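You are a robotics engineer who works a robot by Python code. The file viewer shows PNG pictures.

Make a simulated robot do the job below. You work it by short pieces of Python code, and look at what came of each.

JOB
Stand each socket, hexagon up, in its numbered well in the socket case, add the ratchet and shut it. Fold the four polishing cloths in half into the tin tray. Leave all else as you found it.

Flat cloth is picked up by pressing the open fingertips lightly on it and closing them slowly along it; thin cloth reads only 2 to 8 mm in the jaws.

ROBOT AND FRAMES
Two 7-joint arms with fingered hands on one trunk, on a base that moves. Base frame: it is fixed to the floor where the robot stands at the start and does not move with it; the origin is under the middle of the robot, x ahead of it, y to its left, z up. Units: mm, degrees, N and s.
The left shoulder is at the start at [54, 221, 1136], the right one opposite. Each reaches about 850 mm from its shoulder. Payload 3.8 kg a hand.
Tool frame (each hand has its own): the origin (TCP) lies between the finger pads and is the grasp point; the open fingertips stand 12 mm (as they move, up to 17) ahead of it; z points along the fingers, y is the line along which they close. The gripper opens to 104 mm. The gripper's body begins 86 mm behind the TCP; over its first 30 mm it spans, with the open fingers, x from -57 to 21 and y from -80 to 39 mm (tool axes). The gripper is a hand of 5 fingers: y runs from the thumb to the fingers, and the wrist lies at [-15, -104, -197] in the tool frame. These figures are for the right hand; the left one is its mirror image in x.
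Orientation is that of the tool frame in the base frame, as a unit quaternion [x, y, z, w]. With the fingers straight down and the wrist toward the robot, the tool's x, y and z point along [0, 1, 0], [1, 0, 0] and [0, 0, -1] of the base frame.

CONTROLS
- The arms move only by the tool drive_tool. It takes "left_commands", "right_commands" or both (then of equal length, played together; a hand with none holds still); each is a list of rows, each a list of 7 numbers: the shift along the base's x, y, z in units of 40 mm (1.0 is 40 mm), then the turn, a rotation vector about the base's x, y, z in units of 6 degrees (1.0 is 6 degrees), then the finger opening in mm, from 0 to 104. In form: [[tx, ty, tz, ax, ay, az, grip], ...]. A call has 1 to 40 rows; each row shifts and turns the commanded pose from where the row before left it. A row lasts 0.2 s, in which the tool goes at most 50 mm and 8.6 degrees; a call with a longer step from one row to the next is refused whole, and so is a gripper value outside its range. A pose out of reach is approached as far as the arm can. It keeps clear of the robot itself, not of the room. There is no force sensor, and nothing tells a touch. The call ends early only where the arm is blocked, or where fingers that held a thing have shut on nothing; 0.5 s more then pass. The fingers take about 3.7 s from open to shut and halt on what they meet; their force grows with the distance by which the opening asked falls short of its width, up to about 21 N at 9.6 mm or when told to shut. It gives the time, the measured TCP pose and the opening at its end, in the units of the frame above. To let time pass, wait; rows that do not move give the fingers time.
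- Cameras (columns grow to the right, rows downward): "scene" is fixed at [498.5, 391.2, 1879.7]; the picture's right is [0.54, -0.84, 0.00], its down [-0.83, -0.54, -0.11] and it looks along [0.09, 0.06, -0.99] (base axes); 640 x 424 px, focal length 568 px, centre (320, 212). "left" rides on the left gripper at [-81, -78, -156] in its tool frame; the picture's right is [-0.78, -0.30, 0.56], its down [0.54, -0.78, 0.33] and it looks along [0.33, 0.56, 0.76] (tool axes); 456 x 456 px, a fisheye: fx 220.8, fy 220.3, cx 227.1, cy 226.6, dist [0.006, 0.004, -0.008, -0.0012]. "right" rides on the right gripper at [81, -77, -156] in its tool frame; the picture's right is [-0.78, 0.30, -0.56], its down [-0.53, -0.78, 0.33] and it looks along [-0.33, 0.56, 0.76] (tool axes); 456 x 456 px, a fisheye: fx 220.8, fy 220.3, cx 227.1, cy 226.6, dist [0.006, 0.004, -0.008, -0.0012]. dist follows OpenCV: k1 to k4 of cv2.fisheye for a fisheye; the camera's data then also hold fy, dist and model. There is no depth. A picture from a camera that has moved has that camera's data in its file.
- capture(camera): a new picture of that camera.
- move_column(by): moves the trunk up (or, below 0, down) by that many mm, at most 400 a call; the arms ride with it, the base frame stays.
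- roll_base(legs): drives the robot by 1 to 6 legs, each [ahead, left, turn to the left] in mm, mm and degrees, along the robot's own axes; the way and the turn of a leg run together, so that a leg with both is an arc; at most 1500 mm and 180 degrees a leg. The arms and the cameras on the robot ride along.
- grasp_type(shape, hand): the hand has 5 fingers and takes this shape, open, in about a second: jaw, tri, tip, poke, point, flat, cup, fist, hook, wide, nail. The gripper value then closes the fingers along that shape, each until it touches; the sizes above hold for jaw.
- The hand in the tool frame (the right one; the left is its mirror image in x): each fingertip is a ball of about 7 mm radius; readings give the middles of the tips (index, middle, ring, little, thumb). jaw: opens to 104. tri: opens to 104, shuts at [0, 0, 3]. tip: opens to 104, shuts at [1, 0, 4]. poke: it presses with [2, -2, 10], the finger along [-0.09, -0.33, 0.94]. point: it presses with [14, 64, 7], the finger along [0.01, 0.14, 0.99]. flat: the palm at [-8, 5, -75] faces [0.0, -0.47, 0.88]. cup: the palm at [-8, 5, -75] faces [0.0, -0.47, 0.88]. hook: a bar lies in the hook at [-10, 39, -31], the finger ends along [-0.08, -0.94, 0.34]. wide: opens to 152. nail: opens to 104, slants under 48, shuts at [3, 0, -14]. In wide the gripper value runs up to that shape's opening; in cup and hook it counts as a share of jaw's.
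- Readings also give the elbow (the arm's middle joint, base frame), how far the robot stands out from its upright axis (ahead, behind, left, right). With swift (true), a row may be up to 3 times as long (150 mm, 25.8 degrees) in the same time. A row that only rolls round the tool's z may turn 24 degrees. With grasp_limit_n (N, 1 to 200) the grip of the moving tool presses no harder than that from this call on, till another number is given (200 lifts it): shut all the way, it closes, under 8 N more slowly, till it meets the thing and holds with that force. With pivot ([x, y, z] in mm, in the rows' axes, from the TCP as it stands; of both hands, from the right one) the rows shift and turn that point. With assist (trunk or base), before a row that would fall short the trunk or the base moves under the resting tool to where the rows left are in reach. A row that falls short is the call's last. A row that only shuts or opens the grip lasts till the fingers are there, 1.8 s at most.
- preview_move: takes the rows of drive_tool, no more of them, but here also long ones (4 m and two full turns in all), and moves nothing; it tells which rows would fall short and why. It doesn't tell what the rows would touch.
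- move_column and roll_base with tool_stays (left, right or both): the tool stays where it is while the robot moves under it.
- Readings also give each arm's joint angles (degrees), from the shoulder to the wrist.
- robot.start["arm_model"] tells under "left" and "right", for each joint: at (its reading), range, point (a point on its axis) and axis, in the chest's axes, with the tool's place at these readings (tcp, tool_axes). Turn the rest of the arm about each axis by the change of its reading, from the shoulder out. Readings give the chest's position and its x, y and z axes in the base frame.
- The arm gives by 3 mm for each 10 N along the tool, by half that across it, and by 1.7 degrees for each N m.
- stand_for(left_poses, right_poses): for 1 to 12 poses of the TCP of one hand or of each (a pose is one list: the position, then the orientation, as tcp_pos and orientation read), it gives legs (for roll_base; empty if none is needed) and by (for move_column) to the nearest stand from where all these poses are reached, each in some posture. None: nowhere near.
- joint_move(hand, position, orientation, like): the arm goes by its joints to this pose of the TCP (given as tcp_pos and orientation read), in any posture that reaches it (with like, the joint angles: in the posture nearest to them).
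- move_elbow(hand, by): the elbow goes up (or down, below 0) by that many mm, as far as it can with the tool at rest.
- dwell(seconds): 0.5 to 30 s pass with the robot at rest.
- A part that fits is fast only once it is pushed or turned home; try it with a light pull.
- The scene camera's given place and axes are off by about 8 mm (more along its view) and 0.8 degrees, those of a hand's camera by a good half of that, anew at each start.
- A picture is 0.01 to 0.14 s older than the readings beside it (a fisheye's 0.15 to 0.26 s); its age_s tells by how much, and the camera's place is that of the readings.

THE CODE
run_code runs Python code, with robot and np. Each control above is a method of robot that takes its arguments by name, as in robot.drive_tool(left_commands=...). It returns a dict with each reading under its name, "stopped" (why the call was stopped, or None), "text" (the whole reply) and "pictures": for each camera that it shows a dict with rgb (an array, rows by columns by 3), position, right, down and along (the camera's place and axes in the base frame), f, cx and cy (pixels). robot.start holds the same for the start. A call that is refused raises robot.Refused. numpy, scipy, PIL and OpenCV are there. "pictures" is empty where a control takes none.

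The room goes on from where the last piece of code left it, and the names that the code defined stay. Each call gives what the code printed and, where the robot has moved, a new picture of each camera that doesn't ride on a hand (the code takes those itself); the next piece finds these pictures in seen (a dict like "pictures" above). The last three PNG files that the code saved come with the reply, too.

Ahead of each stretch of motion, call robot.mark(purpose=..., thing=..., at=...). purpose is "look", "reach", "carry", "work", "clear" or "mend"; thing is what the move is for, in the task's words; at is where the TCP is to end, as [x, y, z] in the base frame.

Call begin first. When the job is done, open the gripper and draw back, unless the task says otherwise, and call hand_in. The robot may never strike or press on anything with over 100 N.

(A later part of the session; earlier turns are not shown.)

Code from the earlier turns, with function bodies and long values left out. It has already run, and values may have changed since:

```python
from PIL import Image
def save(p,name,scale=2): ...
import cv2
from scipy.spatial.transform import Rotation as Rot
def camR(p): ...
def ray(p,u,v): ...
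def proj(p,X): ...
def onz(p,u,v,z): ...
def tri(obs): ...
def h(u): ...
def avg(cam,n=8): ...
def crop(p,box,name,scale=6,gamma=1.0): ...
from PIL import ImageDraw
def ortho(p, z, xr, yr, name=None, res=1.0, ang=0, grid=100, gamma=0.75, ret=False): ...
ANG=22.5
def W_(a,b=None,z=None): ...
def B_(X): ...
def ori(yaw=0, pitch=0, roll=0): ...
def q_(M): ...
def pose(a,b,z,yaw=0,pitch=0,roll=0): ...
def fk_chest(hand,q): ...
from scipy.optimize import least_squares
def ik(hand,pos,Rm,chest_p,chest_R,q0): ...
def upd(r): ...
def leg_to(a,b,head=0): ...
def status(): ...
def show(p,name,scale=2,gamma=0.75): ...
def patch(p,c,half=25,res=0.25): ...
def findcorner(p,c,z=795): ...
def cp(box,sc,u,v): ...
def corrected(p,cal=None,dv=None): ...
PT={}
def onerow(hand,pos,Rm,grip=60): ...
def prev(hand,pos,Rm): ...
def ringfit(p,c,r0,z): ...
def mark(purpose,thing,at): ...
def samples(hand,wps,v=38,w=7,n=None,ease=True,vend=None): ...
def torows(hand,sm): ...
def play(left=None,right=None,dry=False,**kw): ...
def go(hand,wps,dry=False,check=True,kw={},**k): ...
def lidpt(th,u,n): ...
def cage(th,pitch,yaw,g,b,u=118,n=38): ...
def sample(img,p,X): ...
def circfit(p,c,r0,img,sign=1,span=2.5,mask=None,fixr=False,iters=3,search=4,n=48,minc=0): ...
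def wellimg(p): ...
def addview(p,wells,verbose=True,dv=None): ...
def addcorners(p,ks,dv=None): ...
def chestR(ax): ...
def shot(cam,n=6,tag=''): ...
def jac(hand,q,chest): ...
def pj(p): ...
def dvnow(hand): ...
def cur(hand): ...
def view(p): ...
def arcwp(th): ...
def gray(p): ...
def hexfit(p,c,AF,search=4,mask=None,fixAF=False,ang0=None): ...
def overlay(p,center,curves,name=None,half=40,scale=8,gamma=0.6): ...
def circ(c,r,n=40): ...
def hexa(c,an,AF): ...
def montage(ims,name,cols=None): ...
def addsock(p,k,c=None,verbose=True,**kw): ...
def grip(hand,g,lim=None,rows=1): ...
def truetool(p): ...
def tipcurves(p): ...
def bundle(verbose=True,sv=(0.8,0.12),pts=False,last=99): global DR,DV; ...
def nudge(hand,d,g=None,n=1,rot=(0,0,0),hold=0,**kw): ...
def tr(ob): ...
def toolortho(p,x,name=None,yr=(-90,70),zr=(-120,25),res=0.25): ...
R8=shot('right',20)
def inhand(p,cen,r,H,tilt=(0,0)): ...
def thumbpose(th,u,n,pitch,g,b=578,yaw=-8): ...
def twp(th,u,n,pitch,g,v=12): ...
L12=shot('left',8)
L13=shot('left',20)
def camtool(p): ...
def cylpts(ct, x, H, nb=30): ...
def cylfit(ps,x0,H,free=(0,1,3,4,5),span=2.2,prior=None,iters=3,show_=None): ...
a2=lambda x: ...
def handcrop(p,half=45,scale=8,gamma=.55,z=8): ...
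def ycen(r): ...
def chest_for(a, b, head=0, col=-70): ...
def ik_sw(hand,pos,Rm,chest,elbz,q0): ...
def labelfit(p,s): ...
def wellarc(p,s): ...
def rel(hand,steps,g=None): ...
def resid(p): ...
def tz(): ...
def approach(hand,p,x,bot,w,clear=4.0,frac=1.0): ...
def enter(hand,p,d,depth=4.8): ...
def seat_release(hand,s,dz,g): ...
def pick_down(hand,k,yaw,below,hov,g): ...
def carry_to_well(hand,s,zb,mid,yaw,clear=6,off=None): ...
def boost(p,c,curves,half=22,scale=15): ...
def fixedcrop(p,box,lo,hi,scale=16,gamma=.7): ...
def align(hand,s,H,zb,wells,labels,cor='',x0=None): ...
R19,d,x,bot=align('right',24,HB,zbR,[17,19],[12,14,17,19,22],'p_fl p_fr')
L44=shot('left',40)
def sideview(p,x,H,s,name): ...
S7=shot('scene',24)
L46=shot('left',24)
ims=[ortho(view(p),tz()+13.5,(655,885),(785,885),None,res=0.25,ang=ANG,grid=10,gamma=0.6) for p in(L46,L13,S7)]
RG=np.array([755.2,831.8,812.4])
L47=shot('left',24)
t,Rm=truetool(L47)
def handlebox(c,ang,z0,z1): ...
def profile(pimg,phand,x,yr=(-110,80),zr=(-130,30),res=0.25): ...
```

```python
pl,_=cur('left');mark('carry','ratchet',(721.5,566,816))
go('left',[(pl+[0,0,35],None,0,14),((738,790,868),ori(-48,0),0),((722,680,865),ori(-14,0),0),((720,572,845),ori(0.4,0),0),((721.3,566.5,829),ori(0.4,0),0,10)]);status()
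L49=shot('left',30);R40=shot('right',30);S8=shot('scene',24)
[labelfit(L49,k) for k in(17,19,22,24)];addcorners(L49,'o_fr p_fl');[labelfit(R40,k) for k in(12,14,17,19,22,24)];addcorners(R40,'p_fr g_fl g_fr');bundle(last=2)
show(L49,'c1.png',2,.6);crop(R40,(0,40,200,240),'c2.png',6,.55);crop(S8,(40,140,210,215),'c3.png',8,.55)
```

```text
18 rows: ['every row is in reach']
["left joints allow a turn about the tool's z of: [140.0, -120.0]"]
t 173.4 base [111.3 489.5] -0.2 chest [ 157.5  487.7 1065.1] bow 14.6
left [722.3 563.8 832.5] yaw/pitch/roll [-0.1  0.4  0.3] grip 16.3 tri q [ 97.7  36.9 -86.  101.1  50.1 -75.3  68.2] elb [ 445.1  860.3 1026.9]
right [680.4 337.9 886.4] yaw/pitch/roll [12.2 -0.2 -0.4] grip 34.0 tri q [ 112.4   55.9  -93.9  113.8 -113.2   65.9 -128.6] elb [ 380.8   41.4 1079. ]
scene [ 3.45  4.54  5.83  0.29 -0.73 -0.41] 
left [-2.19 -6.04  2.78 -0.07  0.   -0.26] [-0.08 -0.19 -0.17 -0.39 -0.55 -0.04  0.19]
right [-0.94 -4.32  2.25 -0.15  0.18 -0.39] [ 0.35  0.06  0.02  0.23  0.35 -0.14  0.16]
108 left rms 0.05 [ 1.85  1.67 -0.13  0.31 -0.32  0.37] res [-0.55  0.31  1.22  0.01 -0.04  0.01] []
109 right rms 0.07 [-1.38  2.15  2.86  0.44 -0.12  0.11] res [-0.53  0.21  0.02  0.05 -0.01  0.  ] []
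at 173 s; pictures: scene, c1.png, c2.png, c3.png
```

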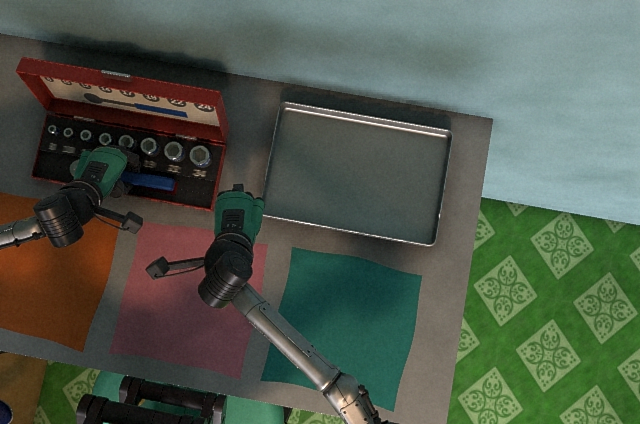

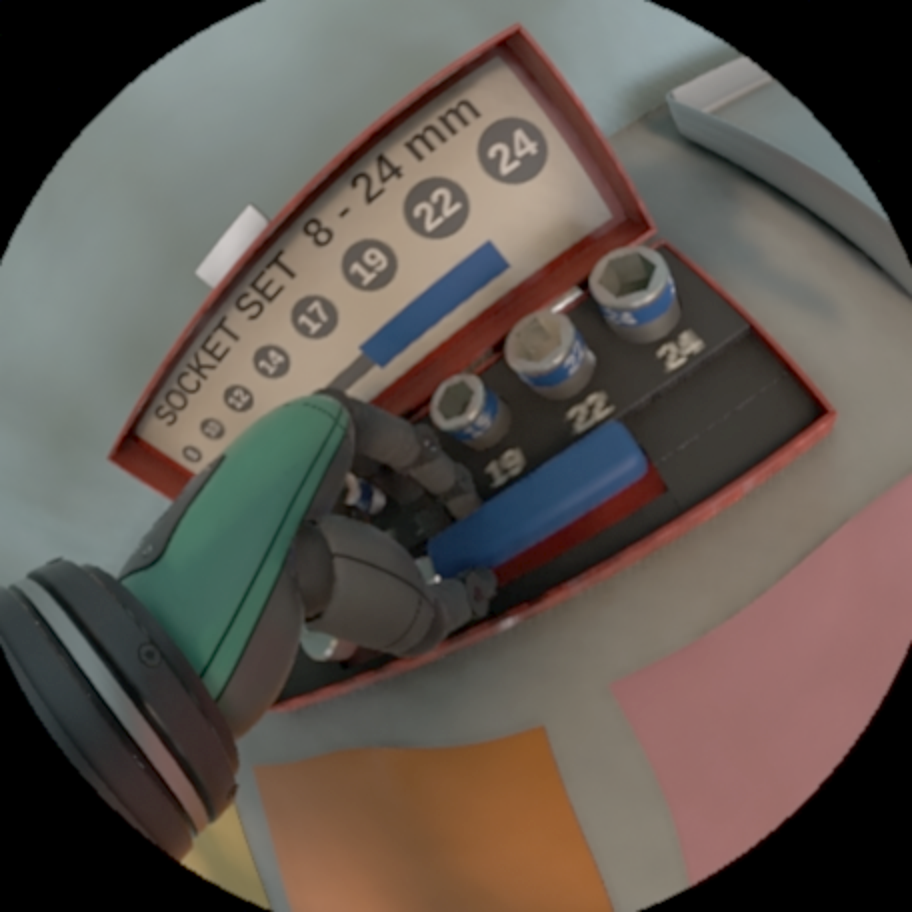

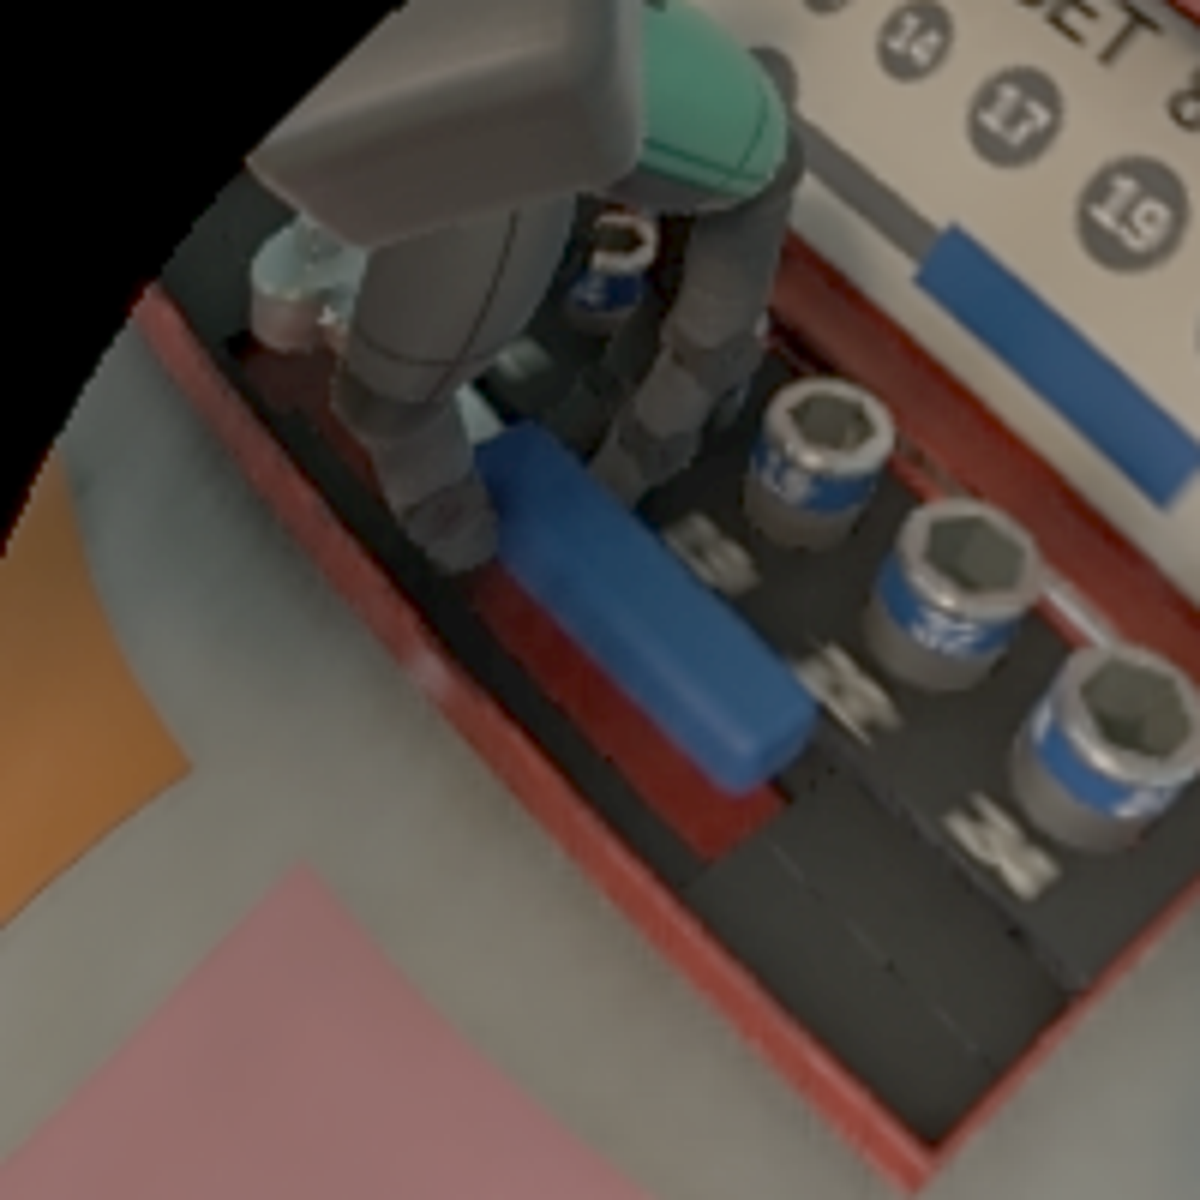

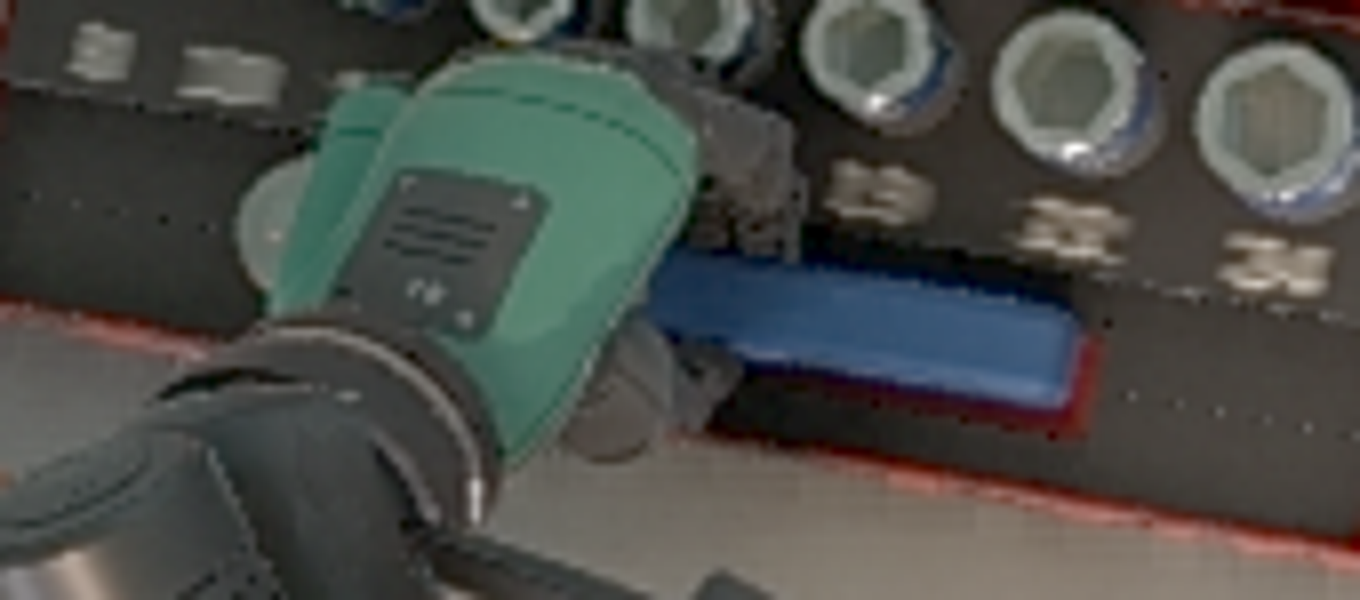

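```python
import inspect
status()
```

```text
t 173.4 base [111.3 489.5] -0.2 chest [ 157.5  487.7 1065.1] bow 14.6
left [722.3 563.8 832.5] yaw/pitch/roll [-0.1  0.4  0.3] grip 16.3 tri q [ 97.7  36.9 -86.  101.1  50.1 -75.3  68.2] elb [ 445.1  860.3 1026.9]
right [680.4 337.9 886.4] yaw/pitch/roll [12.2 -0.2 -0.4] grip 34.0 tri q [ 112.4   55.9  -93.9  113.8 -113.2   65.9 -128.6] elb [ 380.8   41.4 1079. ]
at 173 s; pictures: none, as the robot has not moved
```

```python
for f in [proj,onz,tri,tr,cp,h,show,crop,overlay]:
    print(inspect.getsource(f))
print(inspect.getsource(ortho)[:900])
print({k:np.round(PT[k],1).tolist() for k in PT})
show(L49,'a.png');show(R40,'b.png');show(S8,'c.png')
```

```text
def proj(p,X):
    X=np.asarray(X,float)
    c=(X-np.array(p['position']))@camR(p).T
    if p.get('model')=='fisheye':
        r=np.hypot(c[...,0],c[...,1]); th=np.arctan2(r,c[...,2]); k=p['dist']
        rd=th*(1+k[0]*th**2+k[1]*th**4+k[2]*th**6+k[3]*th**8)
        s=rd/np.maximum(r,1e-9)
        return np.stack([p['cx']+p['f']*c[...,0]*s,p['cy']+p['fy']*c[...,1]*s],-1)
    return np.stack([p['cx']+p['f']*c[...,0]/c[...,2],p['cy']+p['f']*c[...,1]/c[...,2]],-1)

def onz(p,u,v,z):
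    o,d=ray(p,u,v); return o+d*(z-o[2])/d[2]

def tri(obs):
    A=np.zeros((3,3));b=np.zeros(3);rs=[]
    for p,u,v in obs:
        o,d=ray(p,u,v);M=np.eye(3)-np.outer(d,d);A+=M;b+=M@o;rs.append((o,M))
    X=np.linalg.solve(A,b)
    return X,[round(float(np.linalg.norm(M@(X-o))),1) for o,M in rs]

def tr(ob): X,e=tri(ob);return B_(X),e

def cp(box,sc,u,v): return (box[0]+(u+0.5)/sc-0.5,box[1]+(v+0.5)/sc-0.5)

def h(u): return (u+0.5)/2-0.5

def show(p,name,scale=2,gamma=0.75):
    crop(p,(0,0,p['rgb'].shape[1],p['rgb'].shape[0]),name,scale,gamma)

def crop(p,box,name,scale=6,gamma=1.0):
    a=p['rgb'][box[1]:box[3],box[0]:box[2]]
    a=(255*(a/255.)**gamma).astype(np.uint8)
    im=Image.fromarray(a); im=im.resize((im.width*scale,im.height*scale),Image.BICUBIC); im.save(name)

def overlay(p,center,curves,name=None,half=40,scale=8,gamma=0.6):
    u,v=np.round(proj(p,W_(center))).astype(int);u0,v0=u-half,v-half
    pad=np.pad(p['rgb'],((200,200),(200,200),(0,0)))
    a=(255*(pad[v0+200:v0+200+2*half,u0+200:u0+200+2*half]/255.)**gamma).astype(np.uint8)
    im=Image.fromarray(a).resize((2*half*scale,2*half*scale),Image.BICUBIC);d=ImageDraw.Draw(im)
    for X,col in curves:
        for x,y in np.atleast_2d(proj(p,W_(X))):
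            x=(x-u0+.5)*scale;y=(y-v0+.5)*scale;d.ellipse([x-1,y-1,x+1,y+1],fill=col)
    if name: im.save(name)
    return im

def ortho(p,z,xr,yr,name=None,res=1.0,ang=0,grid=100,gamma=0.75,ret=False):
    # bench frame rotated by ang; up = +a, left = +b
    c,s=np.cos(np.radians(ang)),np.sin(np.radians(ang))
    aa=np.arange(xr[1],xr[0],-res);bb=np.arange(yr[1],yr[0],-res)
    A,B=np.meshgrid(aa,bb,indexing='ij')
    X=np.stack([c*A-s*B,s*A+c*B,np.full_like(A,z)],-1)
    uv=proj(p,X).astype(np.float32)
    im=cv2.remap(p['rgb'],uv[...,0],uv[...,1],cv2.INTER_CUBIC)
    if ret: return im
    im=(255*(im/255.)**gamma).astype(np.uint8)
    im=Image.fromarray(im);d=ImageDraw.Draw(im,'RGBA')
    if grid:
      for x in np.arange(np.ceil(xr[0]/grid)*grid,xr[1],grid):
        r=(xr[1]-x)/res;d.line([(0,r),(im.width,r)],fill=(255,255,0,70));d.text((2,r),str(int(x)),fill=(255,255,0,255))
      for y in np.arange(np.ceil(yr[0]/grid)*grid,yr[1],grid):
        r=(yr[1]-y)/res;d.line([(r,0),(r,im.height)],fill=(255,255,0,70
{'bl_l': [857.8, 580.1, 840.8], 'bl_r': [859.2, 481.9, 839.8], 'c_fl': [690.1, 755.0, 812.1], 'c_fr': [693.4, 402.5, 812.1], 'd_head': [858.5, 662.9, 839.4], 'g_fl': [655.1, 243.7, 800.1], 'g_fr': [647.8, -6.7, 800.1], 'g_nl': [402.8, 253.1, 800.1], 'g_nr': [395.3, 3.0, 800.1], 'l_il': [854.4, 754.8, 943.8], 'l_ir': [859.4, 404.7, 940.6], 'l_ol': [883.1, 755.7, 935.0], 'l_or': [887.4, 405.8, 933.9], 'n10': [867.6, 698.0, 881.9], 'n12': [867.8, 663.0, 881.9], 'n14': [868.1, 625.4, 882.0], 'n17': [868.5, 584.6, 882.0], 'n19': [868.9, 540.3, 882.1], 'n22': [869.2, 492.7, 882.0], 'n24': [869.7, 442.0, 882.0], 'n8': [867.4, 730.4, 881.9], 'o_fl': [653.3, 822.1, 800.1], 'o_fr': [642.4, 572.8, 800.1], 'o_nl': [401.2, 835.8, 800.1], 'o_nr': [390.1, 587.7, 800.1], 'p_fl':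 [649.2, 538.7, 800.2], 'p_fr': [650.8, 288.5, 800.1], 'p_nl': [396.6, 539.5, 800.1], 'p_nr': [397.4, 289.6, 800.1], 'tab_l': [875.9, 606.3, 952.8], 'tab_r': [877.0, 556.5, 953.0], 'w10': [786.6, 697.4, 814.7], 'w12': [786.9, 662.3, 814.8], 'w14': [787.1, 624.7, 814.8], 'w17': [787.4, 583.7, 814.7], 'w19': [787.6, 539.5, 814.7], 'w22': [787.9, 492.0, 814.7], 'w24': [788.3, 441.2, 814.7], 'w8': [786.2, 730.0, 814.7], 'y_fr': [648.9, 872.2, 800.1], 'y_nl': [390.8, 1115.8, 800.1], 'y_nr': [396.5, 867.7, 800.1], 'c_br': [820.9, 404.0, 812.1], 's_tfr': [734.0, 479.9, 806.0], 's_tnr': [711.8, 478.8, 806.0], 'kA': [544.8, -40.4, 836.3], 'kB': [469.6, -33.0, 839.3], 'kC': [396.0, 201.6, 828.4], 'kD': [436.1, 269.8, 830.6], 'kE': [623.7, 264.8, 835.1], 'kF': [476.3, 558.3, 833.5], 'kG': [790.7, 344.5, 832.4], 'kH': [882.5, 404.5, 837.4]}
at 173 s; pictures: a.png, b.png, c.png
```

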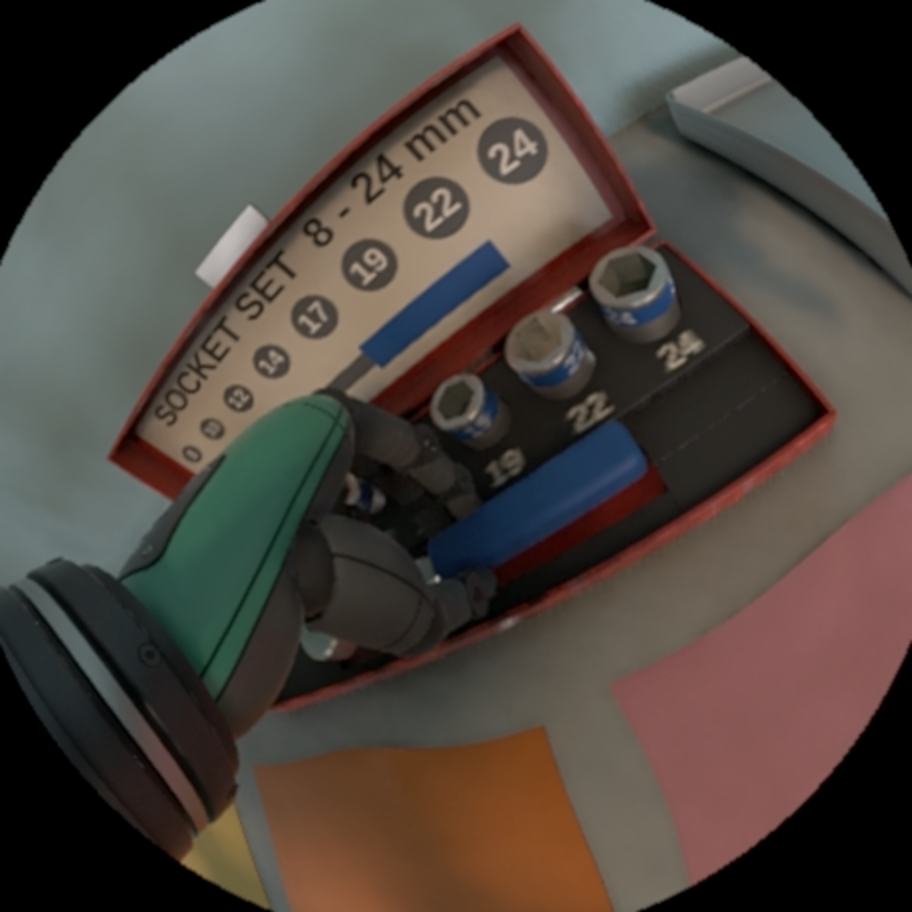

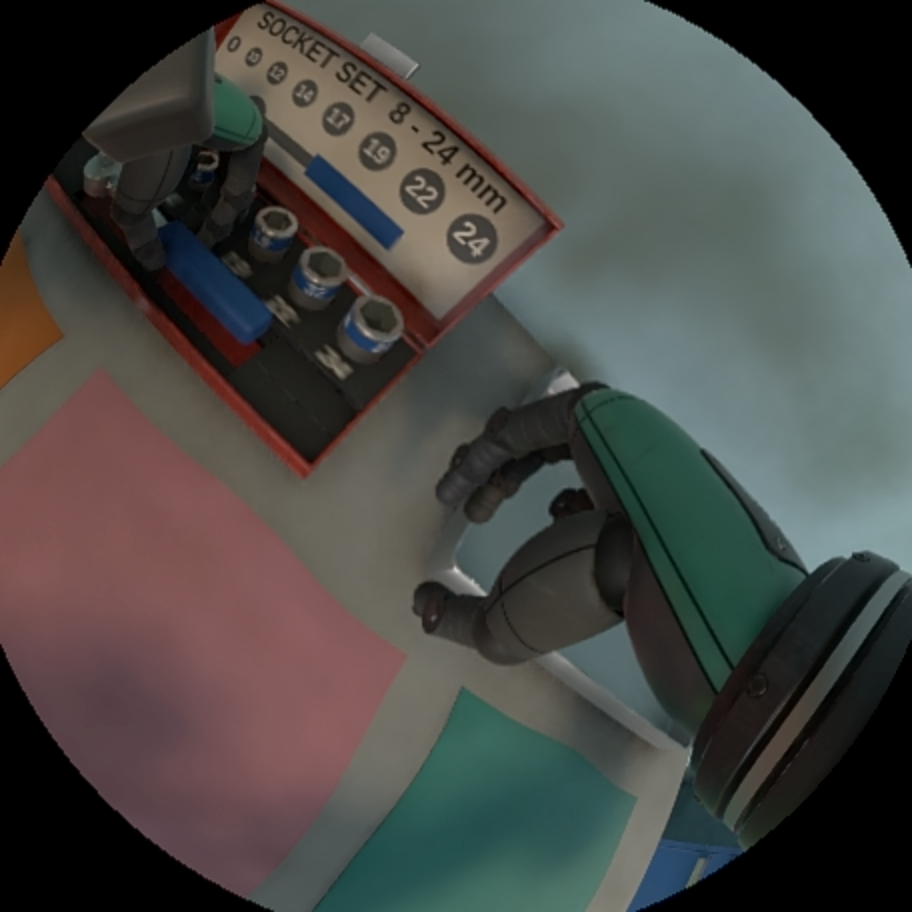

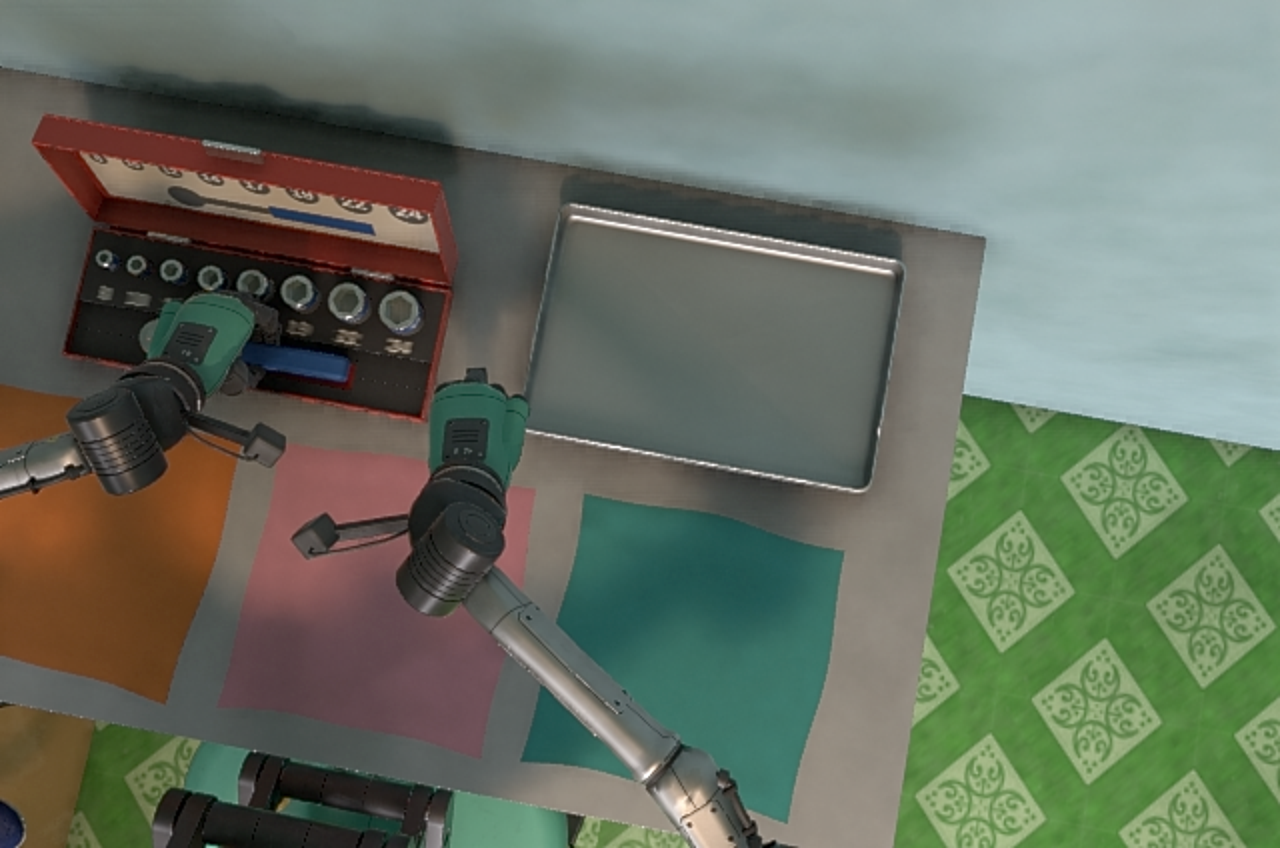

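```python
t,Rm=truetool(L49);print(t,tz(),resid(L49),resid(R40))
def ratcurves(t,yaw=0,dz=0,da=0,db=0,pitch=0):
    u=np.array([np.sin(np.radians(-yaw)),np.cos(np.radians(yaw)),np.tan(np.radians(pitch))]);v=np.array([u[1],-u[0],0]);c=t+np.array([da,db,dz])
    out=[]
    for z in(-12.7,2.3):
        for s in(-10.7,10.7): out+=[c+u*l+v*s+[0,0,z] for l in np.arange(14.5,-82,-4)]
        for l in(14.5,-82): out+=[c+u*l+v*s+[0,0,z] for s in np.arange(-10.7,10.8,3)]
    hd=[circ(c+u*96+[0,0,z],17) for z in(-12.7,2.3)]
    return [(np.array(out),'yellow'),(np.vstack(hd),'cyan')]
cv_=ratcurves(t)
ims=[overlay(view(L49),t+[0,-25,-5],cv_,half=85,scale=5),overlay(view(R40),t+[0,0,-5],cv_,half=70,scale=6),overlay(view(S8),t+[0,0,-5],cv_,half=70,scale=6)]
for i,im in enumerate(ims): im.save('abc'[i]+'.png')
```

```text
[724.2 565.5 832.4] 799.3625444355654 [-0.5  0.3  1.2] [-0.5  0.2  0. ]
at 173 s; pictures: a.png, b.png, c.png
```

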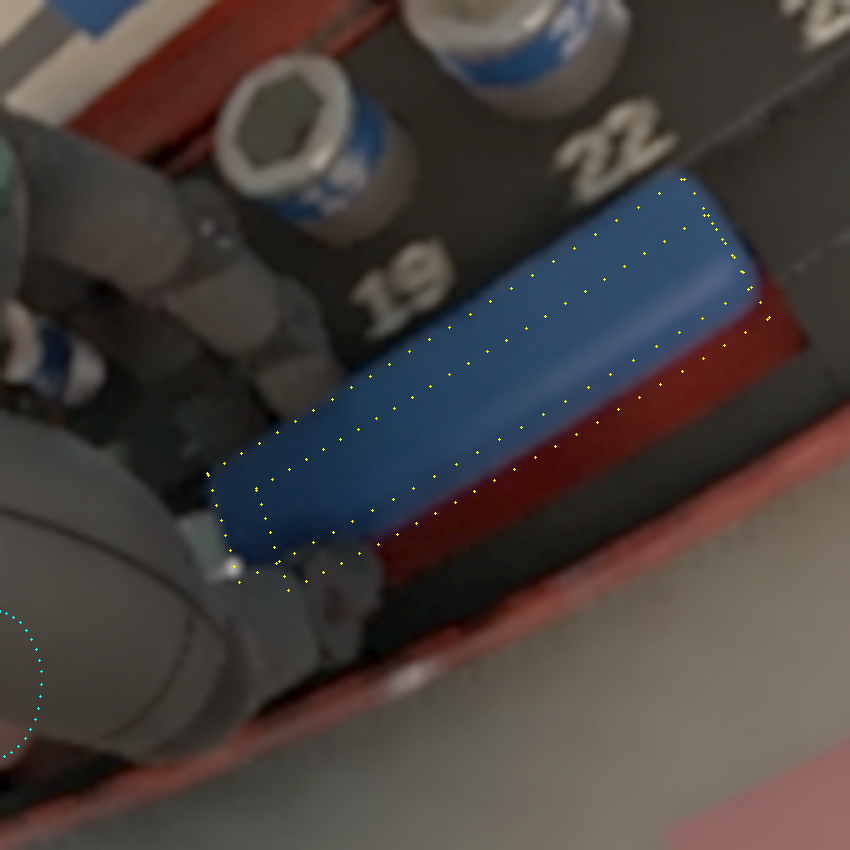

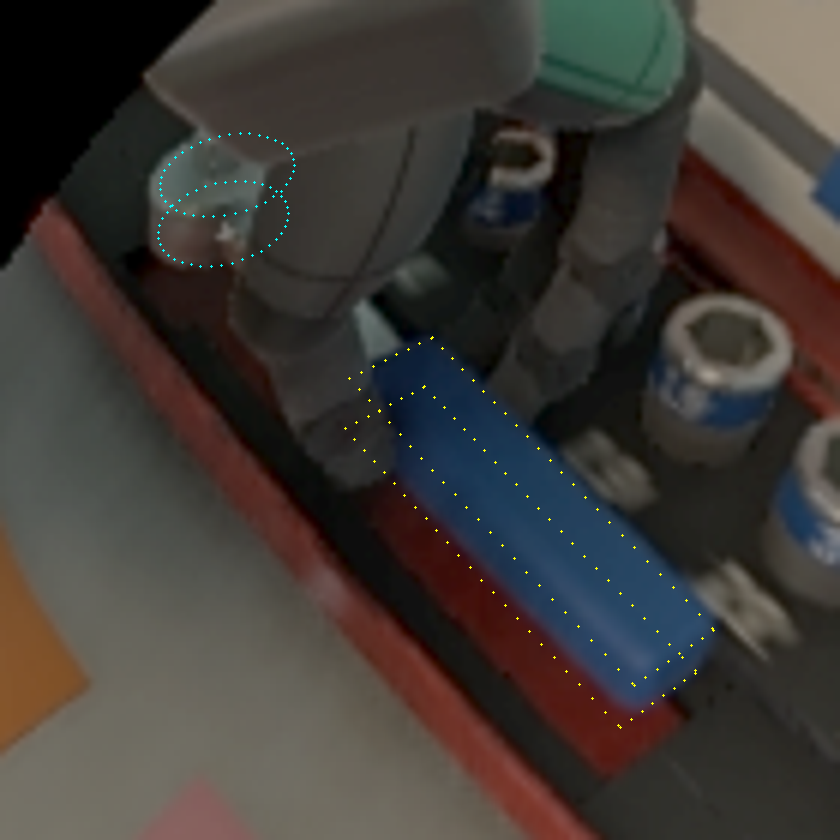

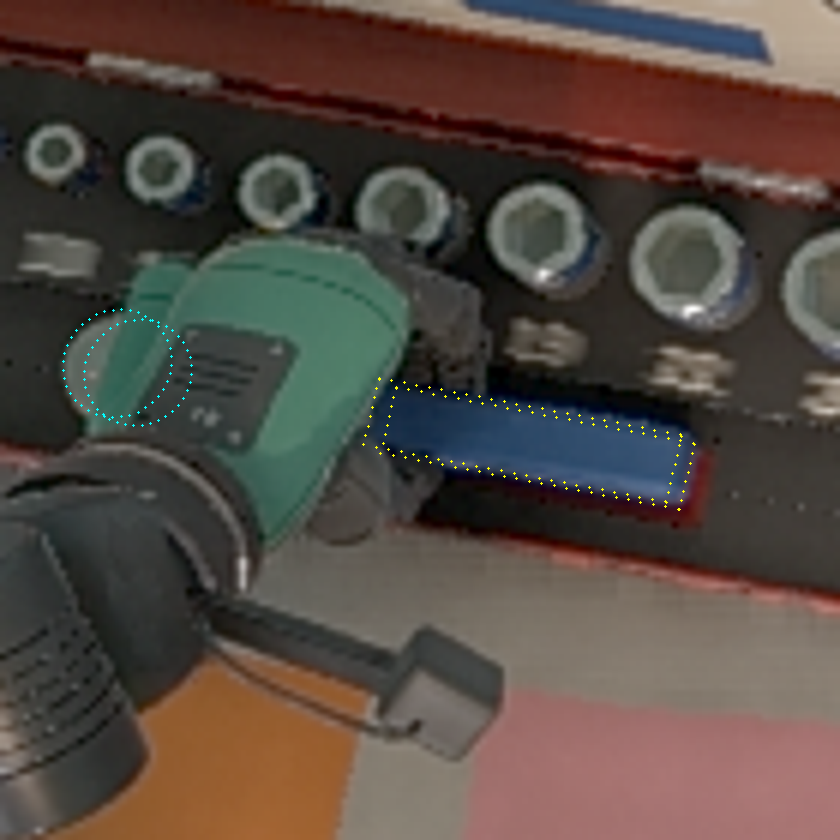

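```python
from scipy.ndimage import map_coordinates, gaussian_filter
def blueness(p):
    a=p['rgb'].astype(float);return (a[...,2]-a[...,0])/(a.sum(-1)+30)
def edgepts(p,X,D,L=4,fn=blueness):
    # X: bench points on the outline; D: outward bench directions; returns subpixel edge points
    q=view(p);m=fn(p);out=[]
    for x,d in zip(X,D):
        uv=proj(q,W_(x));n=proj(q,W_(x+d))-uv;n/=np.linalg.norm(n)
        s=np.arange(-L,L+.01,.1);val=map_coordinates(m,[uv[1]+s*n[1],uv[0]+s*n[0]],order=1)
        mid=(val[:8].mean()+val[-8:].mean())/2
        i=np.where((val[:-1]>mid)&(val[1:]<=mid))[0]
        if len(i): out.append(uv+s[i[0]]*n)
    return np.array(out)
def sdf_round(P,hs,r):
    q=np.abs(P)-(hs-r);return np.linalg.norm(np.maximum(q,0),axis=-1)+np.minimum(q.max(-1),0)-r
E=[]
for p in(L49,R40,S8):
    ls=np.arange(-15,-76,-4.)
    X=[t+[11,l,2] for l in ls]+[t+[-9,l,-10] for l in ls]+[t+[s,-82,-4] for s in(-5,-2,1,4,7)]
    D=[np.array([1,0,.5 if p is not S8 else 0])]*len(ls)+[np.array([-1,0,-.5 if p is not S8 else 0])]*len(ls)+[np.array([0,-1.,0])]*5
    e=edgepts(p,X,D,L=4 if p is not S8 else 3);q=view(p)
    for u,v in e:
        o,d=ray(q,u,v);E.append((B_(o),B_(d),np.linalg.norm(t-B_(o))/q['f']))
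def hf(x):
    c=x[:3];Rr=Rot.from_euler('zxy',[x[3],x[4],x[8]],degrees=True).as_matrix();out=[]
    for o,d,sg in E:
        s0=(c-o)@d;ss=s0+np.arange(-60,60,.5)
        P=(o+ss[:,None]*d-c)@Rr
        out.append(sdf_round(P,np.array([x[5]/2,48,x[6]/2]),x[7]).min()/sg)
    return np.r_[out,(x[5]-21.5)/1,(x[6]-15)/1,(x[7]-4)/2,x[8]/3]
x0=np.r_[t+[1,-34,-5],0,0,21.5,15,4,0]
rs=least_squares(hf,x0,loss='soft_l1',f_scale=.5,diff_step=None,x_scale=1);print(np.round(rs.x,2),np.sqrt((rs.fun**2).mean()))
c=rs.x[:3];Rr=Rot.from_euler('zxy',[rs.x[3],rs.x[4],rs.x[8]],degrees=True).as_matrix()
print('tail',c+Rr@[0,-48,0],'front',c+Rr@[0,48,0],'head',c+Rr@[0,130,0])
hd=c+Rr@[0,130,0]
ims=[overlay(view(p),hd,[(circ(hd+[0,0,z],17),'cyan') for z in(-7.5,7.5)],half=25,scale=14) for p in(L49,R40,S8)]
montage(ims,'a.png')
```

```text
[725.  529.7 829.9   1.8   1.4  24.5  15.    4.3   0.4] 0.4202201091441542
tail [726.4 481.7 828.8] front [723.5 577.7 831.1] head [721.  659.6 833. ]
at 173 s; pictures: none, as the robot has not moved
```

```python
ims=[overlay(view(p),hd,[(circ(hd+[0,0,z],17),'cyan') for z in(-7.5,7.5)]+[(circ(t+[-2,96,-8+z],17),'red') for z in(-7.5,7.5)],half=25,scale=10) for p in(L49,R40,S8)]
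montage(ims,'head1.png')
import os;print(os.getcwd(),os.path.getmtime('head1.png'))
```

```text
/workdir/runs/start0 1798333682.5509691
at 173 s; pictures: head1.png
```

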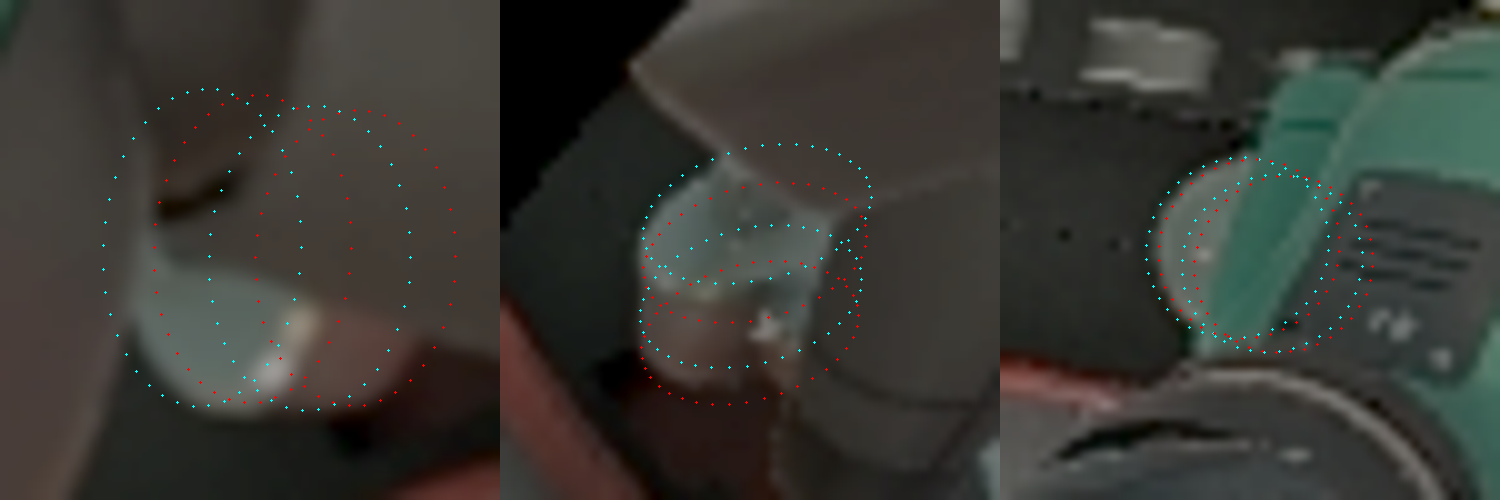

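```python
mark('carry','ratchet',[722,567.5,817])
g=0
rows=[[*[float(x) for x in W_(np.array(d,float))/40],0,0,r/6,g] for d,r in[((-1.6,1.5,-5),-0.9),((-0.6,0.5,-7),-0.4),((0,0,-3.3),0)]]
r=upd(robot.drive_tool(left_commands=rows));status()
L50=shot('left');R41=shot('right');S9=shot('scene')
t=cur('left')[0]
def recess(z=806):
    out=[]
    for b in np.arange(479.5,643.5,4):
        ac=722.4-1.5*(b-480)/182;out+=[[ac-12.5,b,z],[ac+12.5,b,z]]
    for b in np.arange(643.5,681.1,3): out+=[[702,b,z],[739.5,b,z]]
    for a in np.arange(702,739.6,3): out+=[[a,681,z]]
    for a in np.arange(710,735,3): out+=[[a,479.5,z]]
    return np.array(out)
ims=[overlay(view(L50),t+[0,-25,-5],[],half=85,scale=5),overlay(view(R41),t+[0,0,-5],[],half=70,scale=6),overlay(view(S9),t+[0,0,-5],[],half=70,scale=6)]
for i,im in enumerate(ims): im.save('r%d.png'%i)
```

```text
t 174.3 base [111.3 489.5] -0.2 chest [ 155.8  487.6 1065.4] bow 14.5
left [720.  565.7 823.4] yaw/pitch/roll [-1.2  0.6 -0.1] grip 16.5 tri q [ 96.4  37.8 -86.3 101.6  49.2 -73.7  67.7] elb [ 442.4  864.6 1022.1]
right [679.5 337.9 887. ] yaw/pitch/roll [12.2 -0.  -0.4] grip 34.0 tri q [ 112.3   55.8  -93.9  113.8 -113.3   65.9 -128.6] elb [ 380.8   41.4 1079. ]
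at 174 s; pictures: scene, r0.png, r1.png, r2.png
```

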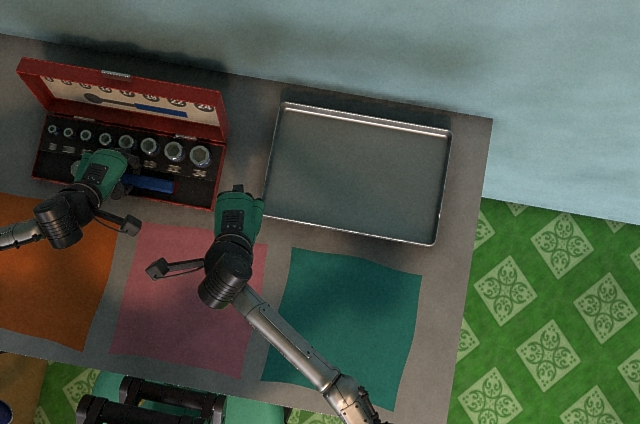

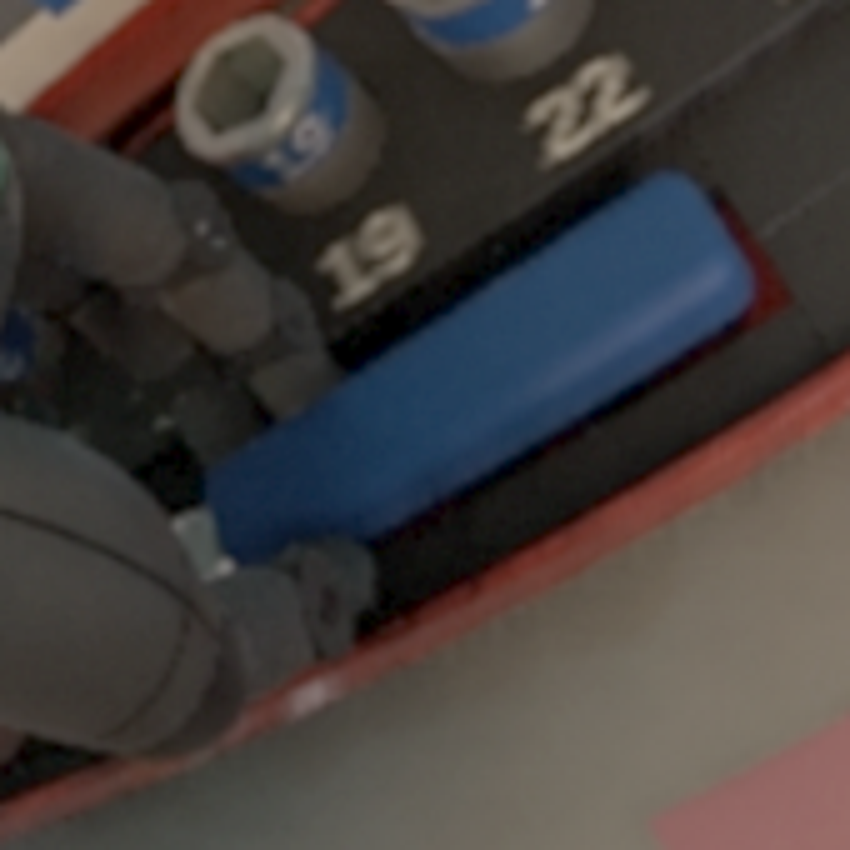

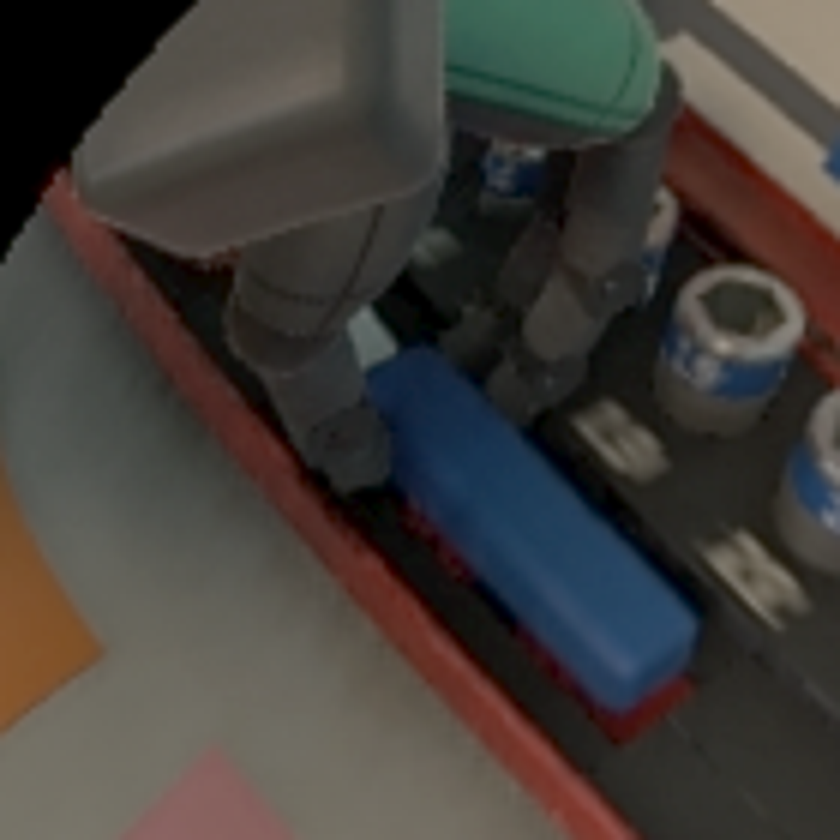

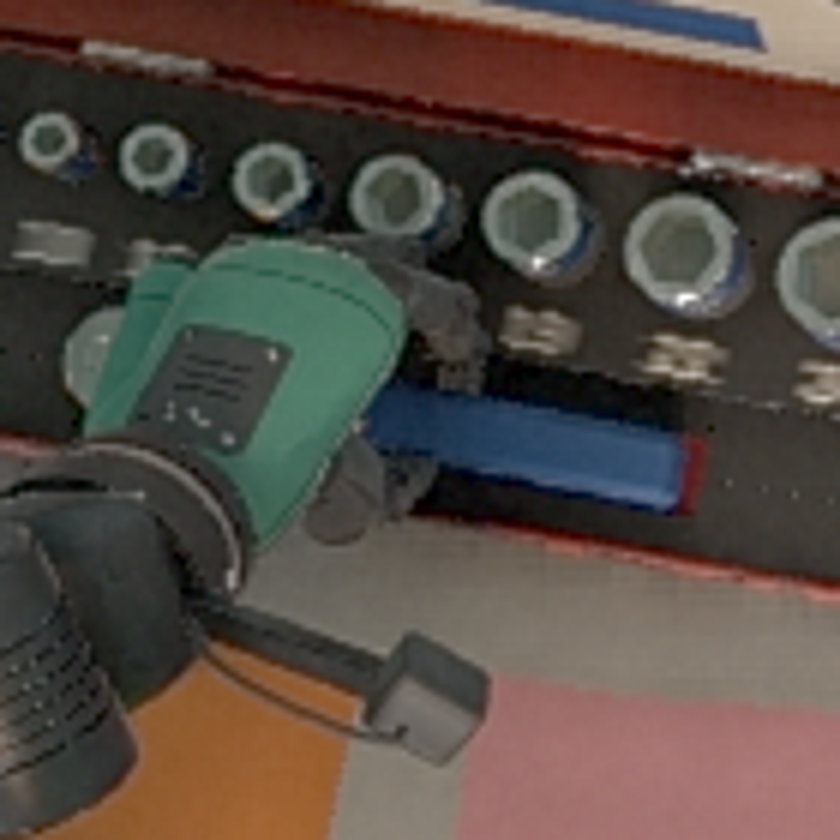

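```python
print(labelfit(L50,'n24 n22 n19') if False else '')
t,Rm=truetool(L50);print(t,[np.round(t+Rm@x,1) for x in L50['tips']])
ims=[overlay(view(L50),t+[0,-5,-5],tipcurves(L50),half=42,scale=11,gamma=.45),overlay(view(R41),t+[0,0,-5],tipcurves(L50) if False else [],half=32,scale=14,gamma=.45)]
montage(ims,'r0.png')
ortho(view(S9),814.7,(680,830),(400,760),'r1.png',res=.3,ang=ANG,grid=20,gamma=.5)
ortho(view(L50),814.7,(680,830),(400,620),'r2.png',res=.25,ang=ANG,grid=20,gamma=.5)
```

```text
[722.4 567.1 822. ] [array([737.3, 558.4, 817.4]), array([737.3, 576.3, 818.9]), array([717.5, 592.7, 887.6]), array([716.6, 604. , 892.9]), array([706.8, 567.4, 818.6])]
at 174 s; pictures: r0.png, r1.png, r2.png
```

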